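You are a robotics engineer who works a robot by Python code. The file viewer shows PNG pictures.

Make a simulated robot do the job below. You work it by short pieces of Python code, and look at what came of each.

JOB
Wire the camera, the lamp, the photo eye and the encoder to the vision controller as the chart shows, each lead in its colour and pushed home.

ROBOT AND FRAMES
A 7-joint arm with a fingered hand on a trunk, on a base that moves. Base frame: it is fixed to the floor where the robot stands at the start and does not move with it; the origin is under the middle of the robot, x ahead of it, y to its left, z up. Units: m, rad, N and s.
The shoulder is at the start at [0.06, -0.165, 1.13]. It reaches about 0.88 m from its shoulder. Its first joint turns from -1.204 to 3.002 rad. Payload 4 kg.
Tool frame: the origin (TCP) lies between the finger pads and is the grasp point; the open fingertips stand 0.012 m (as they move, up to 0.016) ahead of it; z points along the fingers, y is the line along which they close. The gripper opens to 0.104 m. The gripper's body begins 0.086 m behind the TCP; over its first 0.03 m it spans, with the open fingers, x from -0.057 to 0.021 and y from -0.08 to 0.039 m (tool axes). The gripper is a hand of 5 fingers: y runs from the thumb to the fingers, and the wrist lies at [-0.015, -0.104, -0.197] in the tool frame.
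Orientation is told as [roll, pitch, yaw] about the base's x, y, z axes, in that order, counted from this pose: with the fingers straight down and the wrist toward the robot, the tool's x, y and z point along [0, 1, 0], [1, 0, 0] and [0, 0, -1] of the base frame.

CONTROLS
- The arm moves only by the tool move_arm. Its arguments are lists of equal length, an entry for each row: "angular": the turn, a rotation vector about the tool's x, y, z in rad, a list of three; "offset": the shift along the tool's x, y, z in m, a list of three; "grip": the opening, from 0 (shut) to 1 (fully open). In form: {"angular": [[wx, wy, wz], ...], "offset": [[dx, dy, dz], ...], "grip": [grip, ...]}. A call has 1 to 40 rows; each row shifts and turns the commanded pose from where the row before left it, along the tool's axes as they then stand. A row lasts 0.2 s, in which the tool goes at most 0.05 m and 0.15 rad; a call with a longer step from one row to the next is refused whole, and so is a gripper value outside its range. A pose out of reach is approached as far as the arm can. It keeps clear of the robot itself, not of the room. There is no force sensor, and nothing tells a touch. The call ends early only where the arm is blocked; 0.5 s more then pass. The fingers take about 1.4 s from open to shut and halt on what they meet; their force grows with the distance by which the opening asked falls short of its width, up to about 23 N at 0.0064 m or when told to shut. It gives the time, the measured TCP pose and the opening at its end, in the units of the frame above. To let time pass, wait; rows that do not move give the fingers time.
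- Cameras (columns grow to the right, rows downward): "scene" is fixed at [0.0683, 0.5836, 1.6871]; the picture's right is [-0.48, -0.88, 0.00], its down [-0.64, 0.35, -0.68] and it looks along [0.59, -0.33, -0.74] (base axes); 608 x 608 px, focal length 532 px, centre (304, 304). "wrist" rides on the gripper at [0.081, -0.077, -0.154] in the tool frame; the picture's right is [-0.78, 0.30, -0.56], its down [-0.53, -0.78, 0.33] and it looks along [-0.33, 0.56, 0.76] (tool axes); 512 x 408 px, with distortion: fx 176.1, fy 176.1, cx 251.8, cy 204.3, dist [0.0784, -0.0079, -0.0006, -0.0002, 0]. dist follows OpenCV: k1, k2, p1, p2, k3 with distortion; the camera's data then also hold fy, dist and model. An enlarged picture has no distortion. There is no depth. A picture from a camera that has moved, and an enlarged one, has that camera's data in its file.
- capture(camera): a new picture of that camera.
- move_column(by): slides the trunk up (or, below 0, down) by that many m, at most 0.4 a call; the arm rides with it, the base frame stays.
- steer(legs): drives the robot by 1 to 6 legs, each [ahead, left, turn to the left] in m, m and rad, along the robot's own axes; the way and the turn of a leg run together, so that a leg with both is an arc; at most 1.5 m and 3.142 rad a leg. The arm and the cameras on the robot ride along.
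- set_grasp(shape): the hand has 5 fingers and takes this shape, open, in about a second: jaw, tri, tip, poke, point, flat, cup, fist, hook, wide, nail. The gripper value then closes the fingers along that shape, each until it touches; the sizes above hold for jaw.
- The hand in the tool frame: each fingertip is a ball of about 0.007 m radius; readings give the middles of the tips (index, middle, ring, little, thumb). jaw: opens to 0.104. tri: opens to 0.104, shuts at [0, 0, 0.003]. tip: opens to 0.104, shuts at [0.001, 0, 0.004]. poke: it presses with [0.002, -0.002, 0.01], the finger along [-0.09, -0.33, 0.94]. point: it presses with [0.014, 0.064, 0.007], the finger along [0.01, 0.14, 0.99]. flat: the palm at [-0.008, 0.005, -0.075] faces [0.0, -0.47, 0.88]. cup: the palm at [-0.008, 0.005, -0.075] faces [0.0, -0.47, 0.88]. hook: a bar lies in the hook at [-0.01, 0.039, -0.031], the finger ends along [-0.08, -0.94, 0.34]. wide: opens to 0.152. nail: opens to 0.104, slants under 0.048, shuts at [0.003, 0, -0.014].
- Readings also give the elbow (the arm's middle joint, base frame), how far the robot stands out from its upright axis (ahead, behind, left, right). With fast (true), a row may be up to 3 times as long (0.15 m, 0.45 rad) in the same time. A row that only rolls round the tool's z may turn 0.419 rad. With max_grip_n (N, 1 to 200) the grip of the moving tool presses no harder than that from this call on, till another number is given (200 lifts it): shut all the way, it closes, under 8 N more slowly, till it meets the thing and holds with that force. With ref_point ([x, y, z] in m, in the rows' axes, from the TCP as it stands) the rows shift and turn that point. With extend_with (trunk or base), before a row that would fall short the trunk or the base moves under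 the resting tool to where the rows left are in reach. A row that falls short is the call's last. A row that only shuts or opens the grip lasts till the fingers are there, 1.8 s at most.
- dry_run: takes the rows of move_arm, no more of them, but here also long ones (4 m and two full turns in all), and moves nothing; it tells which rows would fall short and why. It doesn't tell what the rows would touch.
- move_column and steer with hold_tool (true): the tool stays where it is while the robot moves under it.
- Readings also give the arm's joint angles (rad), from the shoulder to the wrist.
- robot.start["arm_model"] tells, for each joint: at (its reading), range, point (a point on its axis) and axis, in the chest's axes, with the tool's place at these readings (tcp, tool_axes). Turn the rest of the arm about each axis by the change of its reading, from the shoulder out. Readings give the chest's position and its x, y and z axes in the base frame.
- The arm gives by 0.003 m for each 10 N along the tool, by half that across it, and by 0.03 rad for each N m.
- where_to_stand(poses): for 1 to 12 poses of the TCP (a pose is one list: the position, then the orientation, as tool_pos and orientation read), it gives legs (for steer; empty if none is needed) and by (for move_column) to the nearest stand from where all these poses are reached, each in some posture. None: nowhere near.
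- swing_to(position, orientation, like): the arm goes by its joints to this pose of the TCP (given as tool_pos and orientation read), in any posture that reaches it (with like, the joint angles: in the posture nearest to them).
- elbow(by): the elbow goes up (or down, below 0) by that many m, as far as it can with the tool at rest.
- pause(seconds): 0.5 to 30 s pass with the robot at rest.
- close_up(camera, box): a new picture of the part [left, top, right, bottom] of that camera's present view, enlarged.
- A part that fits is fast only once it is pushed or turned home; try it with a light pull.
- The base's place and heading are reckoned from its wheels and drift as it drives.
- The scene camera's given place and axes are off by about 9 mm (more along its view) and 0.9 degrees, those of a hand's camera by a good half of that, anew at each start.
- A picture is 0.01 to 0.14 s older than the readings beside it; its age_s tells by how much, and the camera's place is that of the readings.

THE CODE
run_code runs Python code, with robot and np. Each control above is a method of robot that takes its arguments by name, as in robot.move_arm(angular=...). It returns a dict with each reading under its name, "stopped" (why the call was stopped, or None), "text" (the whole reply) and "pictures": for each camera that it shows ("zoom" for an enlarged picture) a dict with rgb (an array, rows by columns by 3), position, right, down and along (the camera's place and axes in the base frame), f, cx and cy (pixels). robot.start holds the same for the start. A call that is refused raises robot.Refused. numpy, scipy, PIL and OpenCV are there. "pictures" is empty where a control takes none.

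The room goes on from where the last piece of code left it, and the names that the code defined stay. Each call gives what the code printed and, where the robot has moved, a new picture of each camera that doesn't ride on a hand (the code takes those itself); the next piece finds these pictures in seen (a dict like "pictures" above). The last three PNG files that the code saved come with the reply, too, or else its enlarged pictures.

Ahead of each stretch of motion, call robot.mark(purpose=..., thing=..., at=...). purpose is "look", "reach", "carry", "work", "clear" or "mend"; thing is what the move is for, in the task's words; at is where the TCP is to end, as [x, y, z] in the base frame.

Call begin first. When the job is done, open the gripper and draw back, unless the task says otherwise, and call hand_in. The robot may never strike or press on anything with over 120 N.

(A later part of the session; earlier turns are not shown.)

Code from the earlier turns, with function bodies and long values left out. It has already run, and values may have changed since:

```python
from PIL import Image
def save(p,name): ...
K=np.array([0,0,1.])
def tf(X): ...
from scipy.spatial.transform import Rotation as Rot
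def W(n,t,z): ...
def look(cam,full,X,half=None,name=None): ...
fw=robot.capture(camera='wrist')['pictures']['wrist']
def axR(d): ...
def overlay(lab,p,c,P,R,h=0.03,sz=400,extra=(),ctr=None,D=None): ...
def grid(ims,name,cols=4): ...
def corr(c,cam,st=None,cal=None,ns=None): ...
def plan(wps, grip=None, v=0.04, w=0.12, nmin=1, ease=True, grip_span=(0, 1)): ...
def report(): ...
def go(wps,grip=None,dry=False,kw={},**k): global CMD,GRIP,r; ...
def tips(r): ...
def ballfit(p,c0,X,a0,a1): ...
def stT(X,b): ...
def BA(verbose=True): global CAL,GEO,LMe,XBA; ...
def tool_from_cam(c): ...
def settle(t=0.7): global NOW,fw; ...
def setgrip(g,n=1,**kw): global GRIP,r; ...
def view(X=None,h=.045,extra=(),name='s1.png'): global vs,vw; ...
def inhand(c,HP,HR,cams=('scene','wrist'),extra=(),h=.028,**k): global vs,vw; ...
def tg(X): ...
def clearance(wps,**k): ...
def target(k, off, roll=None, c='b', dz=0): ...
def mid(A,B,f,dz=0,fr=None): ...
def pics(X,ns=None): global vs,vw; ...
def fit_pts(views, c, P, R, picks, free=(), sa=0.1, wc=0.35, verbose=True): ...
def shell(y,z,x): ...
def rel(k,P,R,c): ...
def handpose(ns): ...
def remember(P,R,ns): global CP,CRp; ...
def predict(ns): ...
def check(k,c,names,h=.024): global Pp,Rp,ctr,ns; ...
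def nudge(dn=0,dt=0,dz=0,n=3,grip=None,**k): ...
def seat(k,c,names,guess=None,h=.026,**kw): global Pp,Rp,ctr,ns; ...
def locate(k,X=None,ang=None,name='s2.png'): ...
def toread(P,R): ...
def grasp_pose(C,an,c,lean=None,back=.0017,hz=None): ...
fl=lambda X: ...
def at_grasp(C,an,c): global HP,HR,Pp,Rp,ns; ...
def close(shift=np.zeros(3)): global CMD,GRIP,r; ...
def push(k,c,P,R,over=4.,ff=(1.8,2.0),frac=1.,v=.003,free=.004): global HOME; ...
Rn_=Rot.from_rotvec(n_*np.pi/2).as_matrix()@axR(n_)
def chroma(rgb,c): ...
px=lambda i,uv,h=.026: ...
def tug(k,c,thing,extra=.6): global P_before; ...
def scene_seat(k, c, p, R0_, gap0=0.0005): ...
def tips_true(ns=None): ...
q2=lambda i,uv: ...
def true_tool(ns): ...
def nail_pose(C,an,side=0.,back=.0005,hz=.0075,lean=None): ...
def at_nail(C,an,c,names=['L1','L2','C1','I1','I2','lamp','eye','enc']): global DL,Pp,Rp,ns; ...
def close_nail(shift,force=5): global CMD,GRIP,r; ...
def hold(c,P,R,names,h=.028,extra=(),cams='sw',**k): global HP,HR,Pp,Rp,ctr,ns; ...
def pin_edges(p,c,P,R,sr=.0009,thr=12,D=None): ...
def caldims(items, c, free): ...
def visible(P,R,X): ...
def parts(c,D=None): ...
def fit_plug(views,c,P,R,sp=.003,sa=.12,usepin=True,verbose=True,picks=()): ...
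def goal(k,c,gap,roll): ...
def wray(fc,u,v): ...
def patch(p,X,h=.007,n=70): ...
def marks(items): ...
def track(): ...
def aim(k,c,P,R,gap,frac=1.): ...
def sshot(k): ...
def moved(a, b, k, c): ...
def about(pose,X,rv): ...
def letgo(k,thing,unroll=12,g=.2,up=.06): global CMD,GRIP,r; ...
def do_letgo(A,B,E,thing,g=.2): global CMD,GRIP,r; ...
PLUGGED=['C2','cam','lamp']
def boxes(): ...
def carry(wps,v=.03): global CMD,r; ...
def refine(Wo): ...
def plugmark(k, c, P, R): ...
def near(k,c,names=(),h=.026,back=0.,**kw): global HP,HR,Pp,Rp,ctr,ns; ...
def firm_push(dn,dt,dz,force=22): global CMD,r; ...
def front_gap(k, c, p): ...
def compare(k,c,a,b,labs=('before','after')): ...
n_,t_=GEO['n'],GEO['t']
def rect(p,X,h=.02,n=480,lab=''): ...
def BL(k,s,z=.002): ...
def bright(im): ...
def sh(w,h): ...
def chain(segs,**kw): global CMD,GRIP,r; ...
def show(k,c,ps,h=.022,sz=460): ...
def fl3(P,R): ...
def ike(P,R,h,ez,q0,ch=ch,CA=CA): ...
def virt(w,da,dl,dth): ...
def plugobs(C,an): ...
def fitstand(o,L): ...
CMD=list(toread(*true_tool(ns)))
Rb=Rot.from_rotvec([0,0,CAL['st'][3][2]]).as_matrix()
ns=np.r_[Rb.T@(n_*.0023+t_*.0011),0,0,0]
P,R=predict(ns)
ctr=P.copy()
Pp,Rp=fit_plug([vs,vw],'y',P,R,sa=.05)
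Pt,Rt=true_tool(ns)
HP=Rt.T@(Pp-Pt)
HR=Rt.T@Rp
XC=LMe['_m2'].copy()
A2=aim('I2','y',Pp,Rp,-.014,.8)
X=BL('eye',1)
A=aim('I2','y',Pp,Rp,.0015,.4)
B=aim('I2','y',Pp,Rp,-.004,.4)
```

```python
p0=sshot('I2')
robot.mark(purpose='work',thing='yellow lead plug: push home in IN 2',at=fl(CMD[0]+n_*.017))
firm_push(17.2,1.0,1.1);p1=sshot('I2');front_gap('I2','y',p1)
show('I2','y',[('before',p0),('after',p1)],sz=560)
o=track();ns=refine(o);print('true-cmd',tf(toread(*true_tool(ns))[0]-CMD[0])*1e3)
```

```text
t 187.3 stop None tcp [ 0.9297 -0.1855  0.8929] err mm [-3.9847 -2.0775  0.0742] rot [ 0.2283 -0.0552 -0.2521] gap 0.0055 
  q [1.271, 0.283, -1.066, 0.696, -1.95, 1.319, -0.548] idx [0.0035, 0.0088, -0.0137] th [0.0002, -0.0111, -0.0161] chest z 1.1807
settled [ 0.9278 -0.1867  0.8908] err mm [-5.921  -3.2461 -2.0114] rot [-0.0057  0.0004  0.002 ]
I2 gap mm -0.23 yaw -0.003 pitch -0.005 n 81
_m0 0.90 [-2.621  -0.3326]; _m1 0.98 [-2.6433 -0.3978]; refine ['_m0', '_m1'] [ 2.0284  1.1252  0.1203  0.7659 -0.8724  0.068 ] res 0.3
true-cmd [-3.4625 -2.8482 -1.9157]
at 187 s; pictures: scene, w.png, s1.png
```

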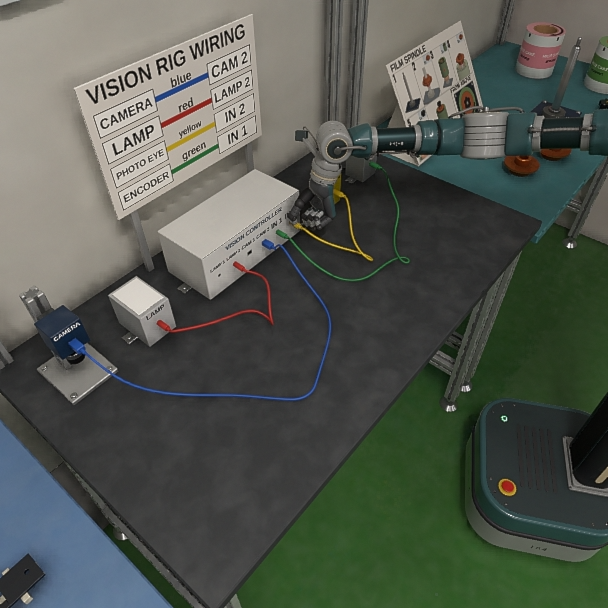

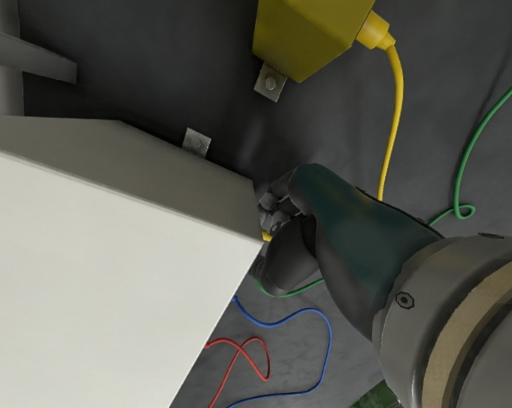

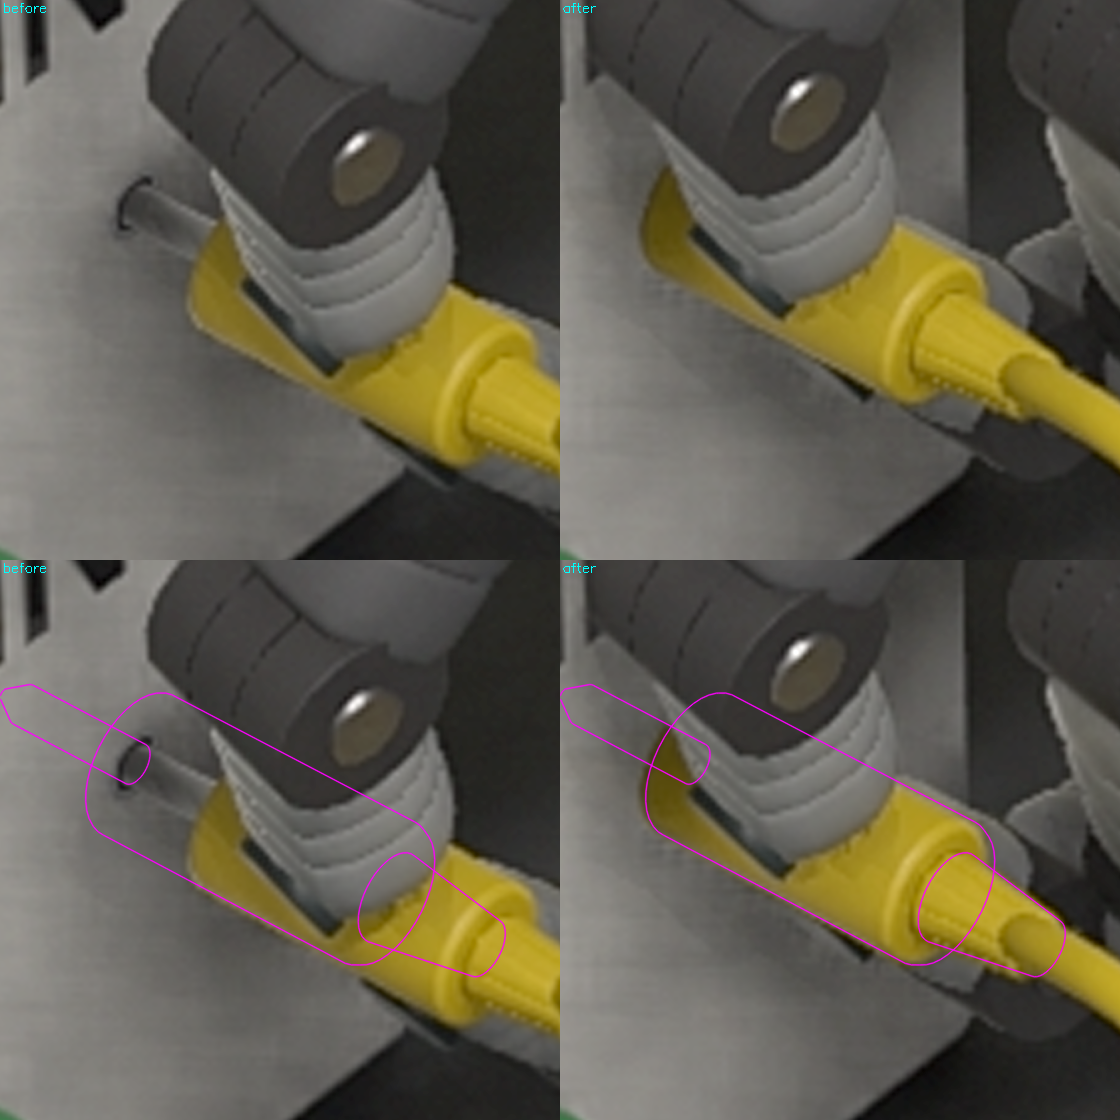

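```python
robot.mark(purpose='work',thing='yellow lead plug: light pull check at IN 2',at=fl(CMD[0]-n_*.007))
nudge(-7.0,-.5,-1.2,n=4);p2=sshot('I2');front_gap('I2','y',p2);show('I2','y',[('pushed',p1),('pulled',p2)],sz=560)
o=track();ns=refine(o);print('true-cmd',tf(toread(*true_tool(ns))[0]-CMD[0])*1e3)
A,B,E=letgo('I2','',14,up=.06)
F=(E[0]-Rb.T@n_*.13+K*.06-Rb.T@t_*.04,E[1])
print(tf(A[0]),tf(B[0]),tf(E[0]),tf(F[0]));clearance([A,B,E,F]);go([A,B,E,F],dry=True)
```

```text
t 188.6 stop None tcp [ 0.9278 -0.1864  0.8922] err mm [ 1.0675 -2.2714  0.5742] rot [ 0.2372 -0.0565 -0.256 ] gap 0.0052 
  q [1.257, 0.307, -1.066, 0.754, -1.95, 1.321, -0.518] idx [0.0035, 0.0088, -0.0137] th [0.0032, -0.0123, -0.0148] chest z 1.1802
settled [ 0.9257 -0.1865  0.8915] err mm [-1.0087 -2.3879 -0.167 ] rot [ 0.0029  0.0011 -0.0006]
I2 gap mm -0.22 yaw 0.003 pitch -0.012 n 80
_m0 0.94 [-3.0273  0.387 ]; _m1 0.98 [-2.9045  0.2858]; refine ['_m0', '_m1'] [ 2.5929  0.643   0.1524  0.5482 -0.906   0.2283] res 0.4
true-cmd [ 1.7849 -2.6835 -0.0562]
[ 0.9268 -0.1865  0.8898] [ 0.9186 -0.2005  0.9064] [ 0.8877 -0.2045  0.9701] [ 0.7587 -0.2478  1.0301]
{'ctrl': (0.0038, 0, 13), 'table': (0.0249, 0, 4), 'plugI1': (0.0214, 1, 2)}
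10 rows every row is in reach
fingertips at the last pose, as now bent (base frame): [[0.804, 0.019, 1.035], [0.791, -0.005, 1.075], [0.775, -0.011, 1.08], [0.763, -0.014, 1.084], [0.799, 0.033, 1.05]]
at 189 s; pictures: scene, w.png, s1.png
```

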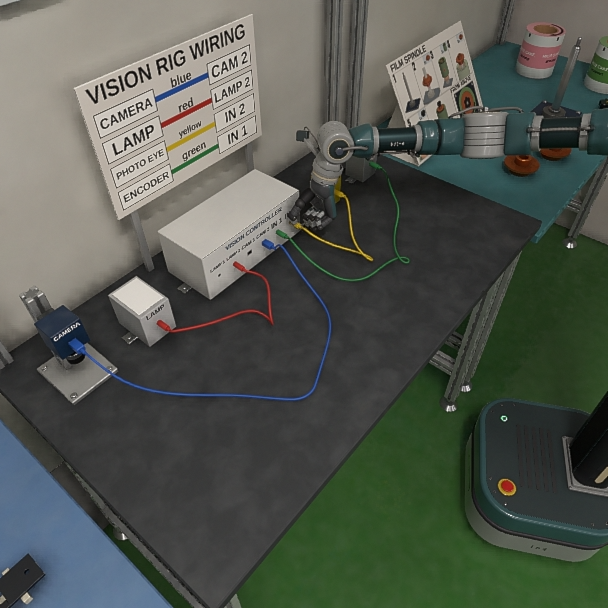

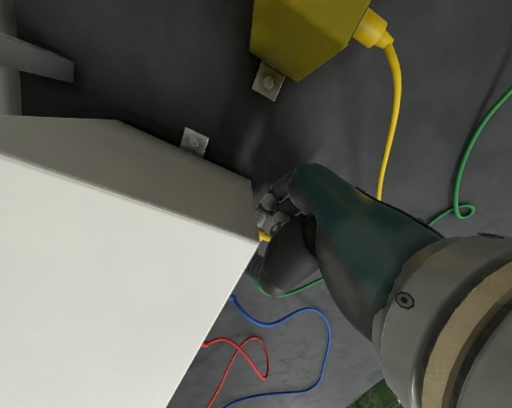

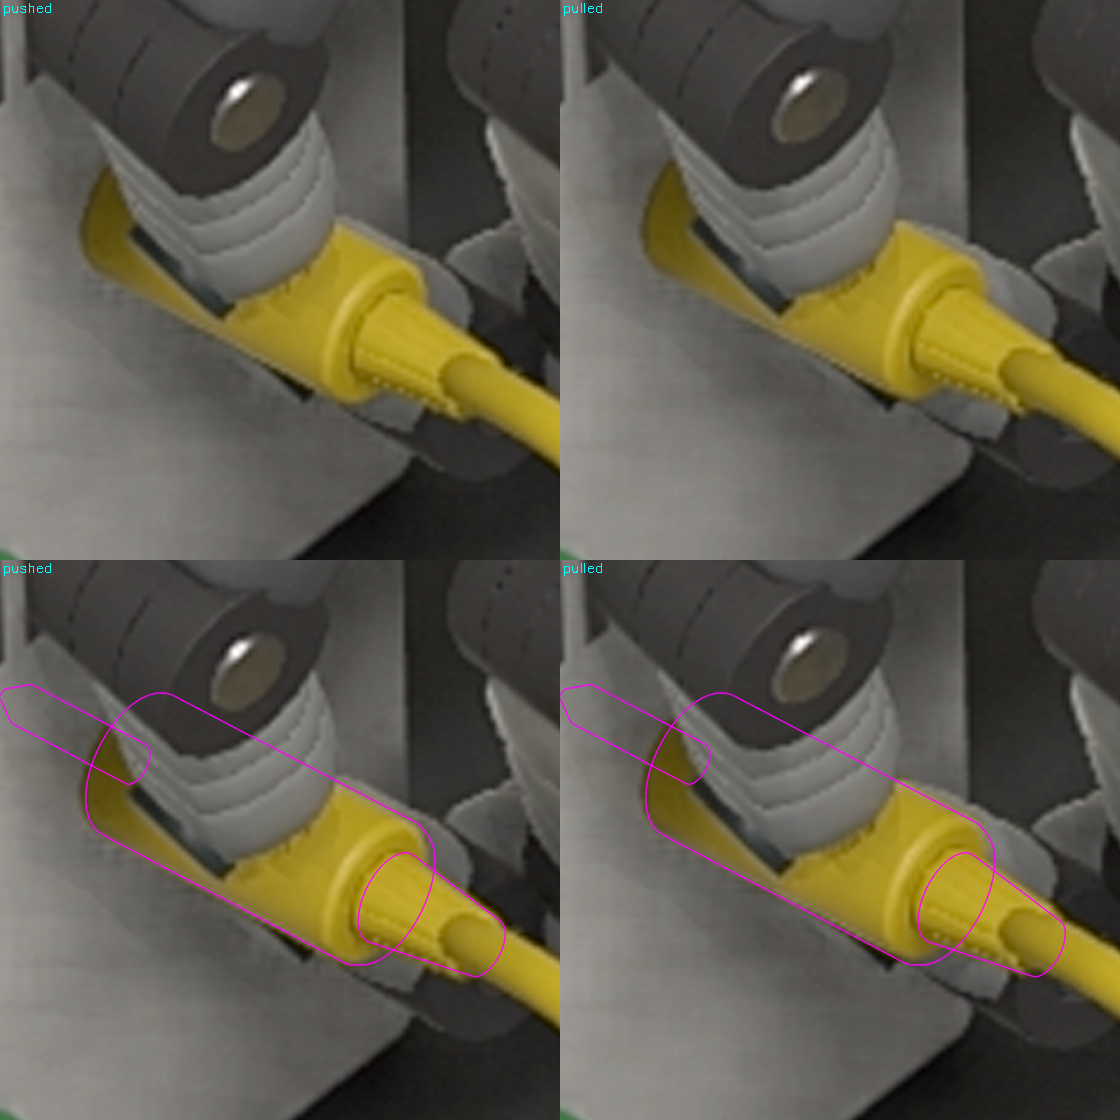

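```python
F=(toread(W(.71,-.31,1.02),np.eye(3))[0],Rot.from_rotvec(K*.3).as_matrix()@E[1])
go([A,B,E,F],dry=True)
robot.mark(purpose='clear',thing='yellow lead plug at IN 2',at=fl(F[0]))
rows=dict(angular=[[0,0,0]],offset=[[0,0,0]],grip=[.125]);GRIP=.125
for w_,kw in(([A],dict(grip=.205,nmin=3,ease=False)),([B,E],dict(v=.018,ease=False)),([F],dict(v=.035,grip=1.))):
    rr,end,g_=plan(w_,**kw);CMD=list(end);GRIP=g_
    for k_ in rows: rows[k_]+=rr[k_]
r=robot.move_arm(**rows);report();settle();PLUGGED.append('I2')
ims=[]
for k,c in(('cam','b'),('C2','b'),('lamp','r'),('L2','r'),('eye','y'),('I2','y'),('enc','g'),('I1','g')):
    p=sshot(k)
    try: front_gap(k,c,p)
    except Exception as e: print(k,e)
    R_=axR(n_) if c!='b' else Rn_
    ims.append(overlay(k,p,c,LMe[k],R_,h=.026,sz=380,ctr=LMe[k]-n_*.015))
grid(ims,'s1.png',4)
```

```text
12 rows every row is in reach
fingertips at the last pose, as now bent (base frame): [[0.785, -0.053, 1.025], [0.78, -0.08, 1.065], [0.767, -0.09, 1.07], [0.756, -0.097, 1.073], [0.776, -0.041, 1.039]]
t 193.3 stop None tcp [ 0.71   -0.3117  1.0192] err mm [-1.1337 -2.4169 -0.8   ] rot [ 0.255  -0.0422 -0.2317] gap 0.0922 
  q [1.403, 0.798, -1.196, 1.93, -1.684, 1.773, -0.091] idx [0.0002, 0.0561, 0.0033] th [0.0005, -0.0563, 0.0021] chest z 1.1835
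settled [ 0.7102 -0.3131  1.0185] err mm [-0.9354 -3.8142 -1.5047] rot [-0.0033 -0.002  -0.0007]
cam 'float' object cannot be interpreted as an integer
Traceback (most recent call last):
  File "code14", line 47, in overlay
    for b in parts(c,D):
             ~~~~~^^^^^
  File "code63", line 5, in parts
    D=D or DIM[c];b,rl,pn=_parts0(c,D)
                          ~~~~~~~^^^^^
  File "code14", line 14, in parts
    body=np.vstack([rect(0,w-.0005,h-.0005,e),rect(-.0005,w,h,e),rect(-L+e,w,h,e),rect(-L+.3*e,w-.3*e,h-.3*e,e),rect(-L,w-e,h-e,e*.5)])
                    ~~~~^^^^^^^^^^^^^^^^^^^^^
  File "code109", line 2, in rect
    g=np.linspace(-h,h,n);a_,b_=np.meshgrid(g,g);Q=X-a_.reshape(-1,1)*t_-b_.reshape(-1,1)*n_;uv=projN(p,Q)-.5
TypeError: 'float' object cannot be interpreted as an integer
at 194 s; pictures: scene, w.png
```

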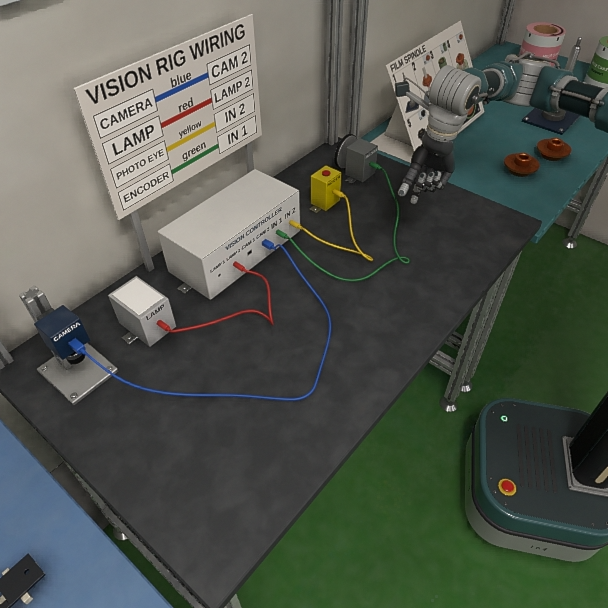

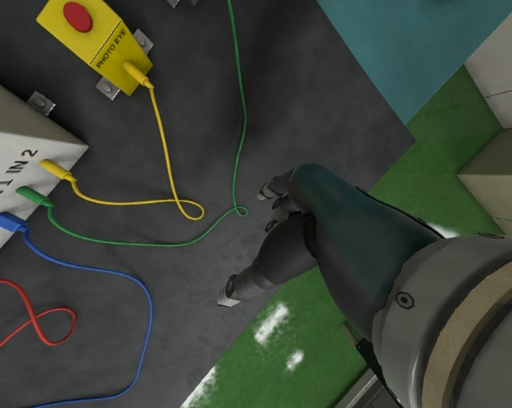

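```python
rect_tab=rect
def rect(x,w,h,e):
    a=np.linspace(0,np.pi/2,4);o=[]
    for sy in(1,-1):
        for sz in(1,-1): o+=[[x,sy*(w-e+e*np.cos(b)),sz*(h-e+e*np.sin(b))] for b in a]
    return np.array(o)
ims=[]
for k,c in(('cam','b'),('C2','b'),('lamp','r'),('L2','r'),('eye','y'),('I2','y'),('enc','g'),('I1','g')):
    p=sshot(k)
    try: front_gap(k,c,p)
    except Exception as e: print(k,e)
    R_=axR(n_) if c!='b' else Rn_
    ims.append(overlay(k,p,c,LMe[k],R_,h=.026,sz=380,ctr=LMe[k]-n_*.015))
grid(ims,'s1.png',4)
save(robot.close_up(camera='scene',box=[70,10,270,225])['pictures']['zoom'],'a.png')
save(robot.close_up(camera='scene',box=[195,180,315,300])['pictures']['zoom'],'b.png')
```

```text
cam rect() missing 1 required positional argument: 'e'
Traceback (most recent call last):
  File "code153", line 13, in <module>
    ims.append(overlay(k,p,c,LMe[k],R_,h=.026,sz=380,ctr=LMe[k]-n_*.015))
               ~~~~~~~^^^^^^^^^^^^^^^^^^^^^^^^^^^^^^^^^^^^^^^^^^^^^^^^^^
  File "code14", line 47, in overlay
    for b in parts(c,D):
             ~~~~~^^^^^
  File "code63", line 5, in parts
    D=D or DIM[c];b,rl,pn=_parts0(c,D)
                          ~~~~~~~^^^^^
  File "code14", line 15, in parts
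    pin=np.vstack([rect(0,D['pw'],D['ph']),rect(D['lp']-.0022,D['pw'],D['ph']),rect(D['lp'],D['pw']-.0022,D['ph']-.0002)])
                   ~~~~^^^^^^^^^^^^^^^^^^^
TypeError: rect() missing 1 required positional argument: 'e'
at 196 s; pictures: w.png
```

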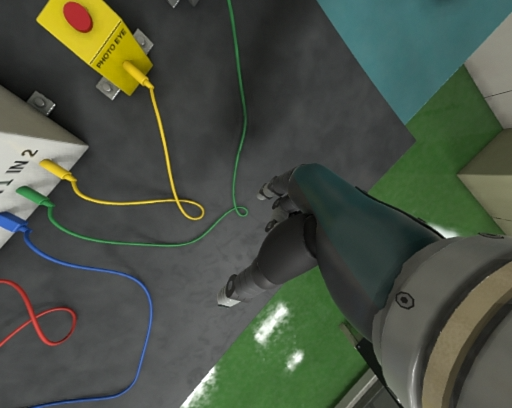

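```python
rect.__defaults__=(0.,)
ims=[]
for k,c in(('cam','b'),('C2','b'),('lamp','r'),('L2','r'),('eye','y'),('I2','y'),('enc','g'),('I1','g')):
    p=sshot(k)
    try: front_gap(k,c,p)
    except Exception as e: print(k,e)
    R_=axR(n_) if c!='b' else Rn_
    ims.append(overlay(k,p,c,LMe[k],R_,h=.026,sz=380,ctr=LMe[k]-n_*.015))
grid(ims,'s1.png',4)
save(robot.close_up(camera='scene',box=[70,10,270,225])['pictures']['zoom'],'a.png')
save(robot.close_up(camera='scene',box=[195,180,315,300])['pictures']['zoom'],'b.png')
```

```text
cam gap mm -2.24 yaw 0.027 pitch 0.110 n 133
C2 gap mm 0.40 yaw -0.009 pitch 0.000 n 119
lamp gap mm 0.45 yaw -0.003 pitch -0.046 n 122
L2 gap mm 0.22 yaw -0.024 pitch 0.012 n 114
eye gap mm -0.87 yaw 0.012 pitch 0.006 n 43
I2 gap mm 0.02 yaw -0.012 pitch -0.001 n 107
enc gap mm -0.18 yaw -0.013 pitch 0.017 n 96
I1 gap mm 0.19 yaw -0.022 pitch -0.006 n 107
at 204 s; pictures: s1.png, a.png, b.png
```

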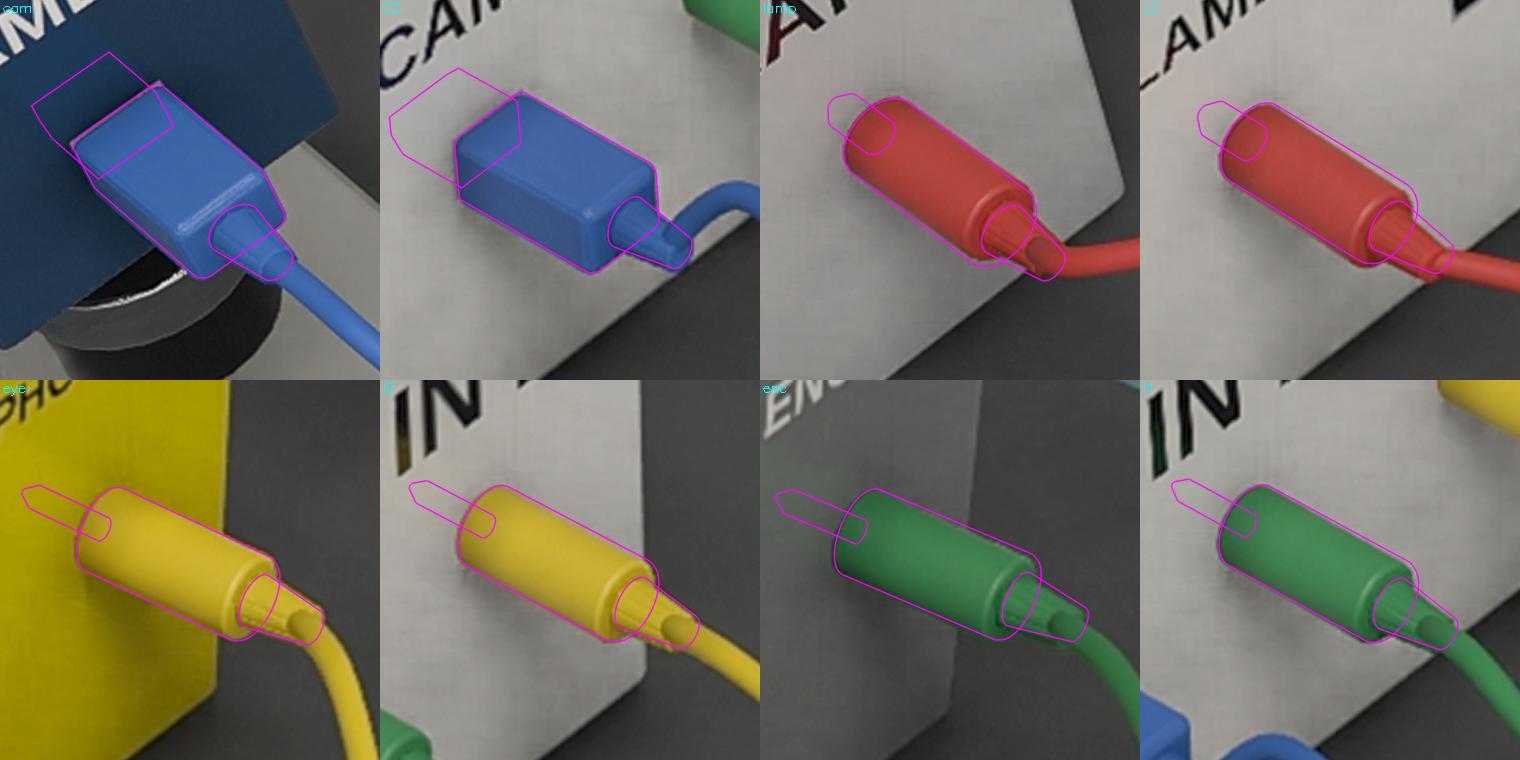

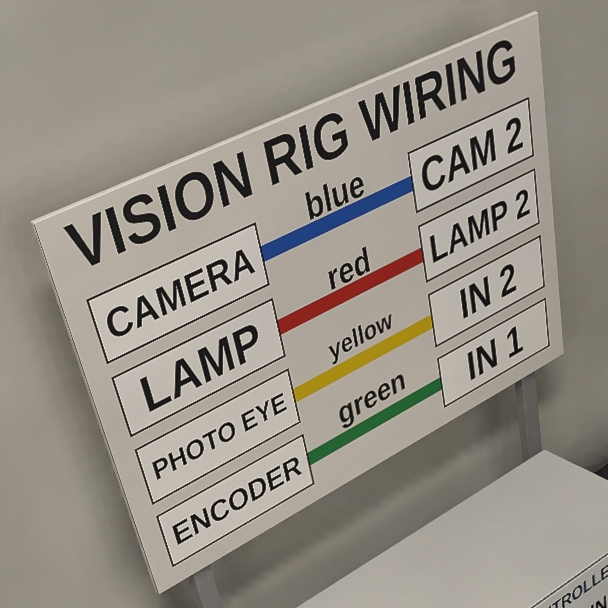

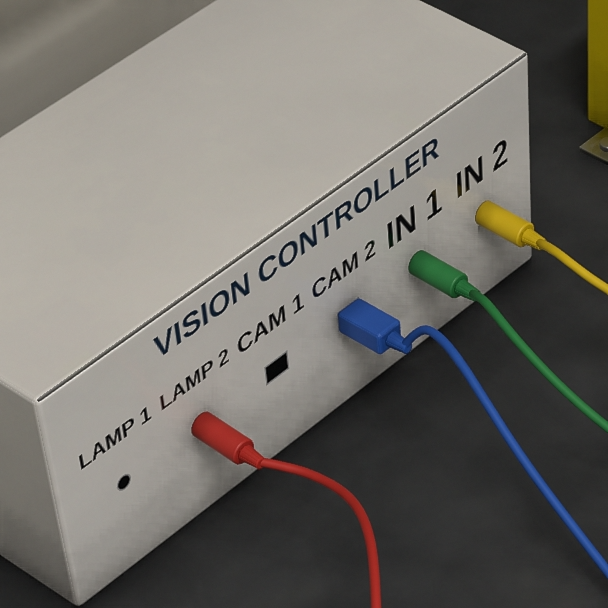

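Request:
hand_in()

```text
Handed in.
```

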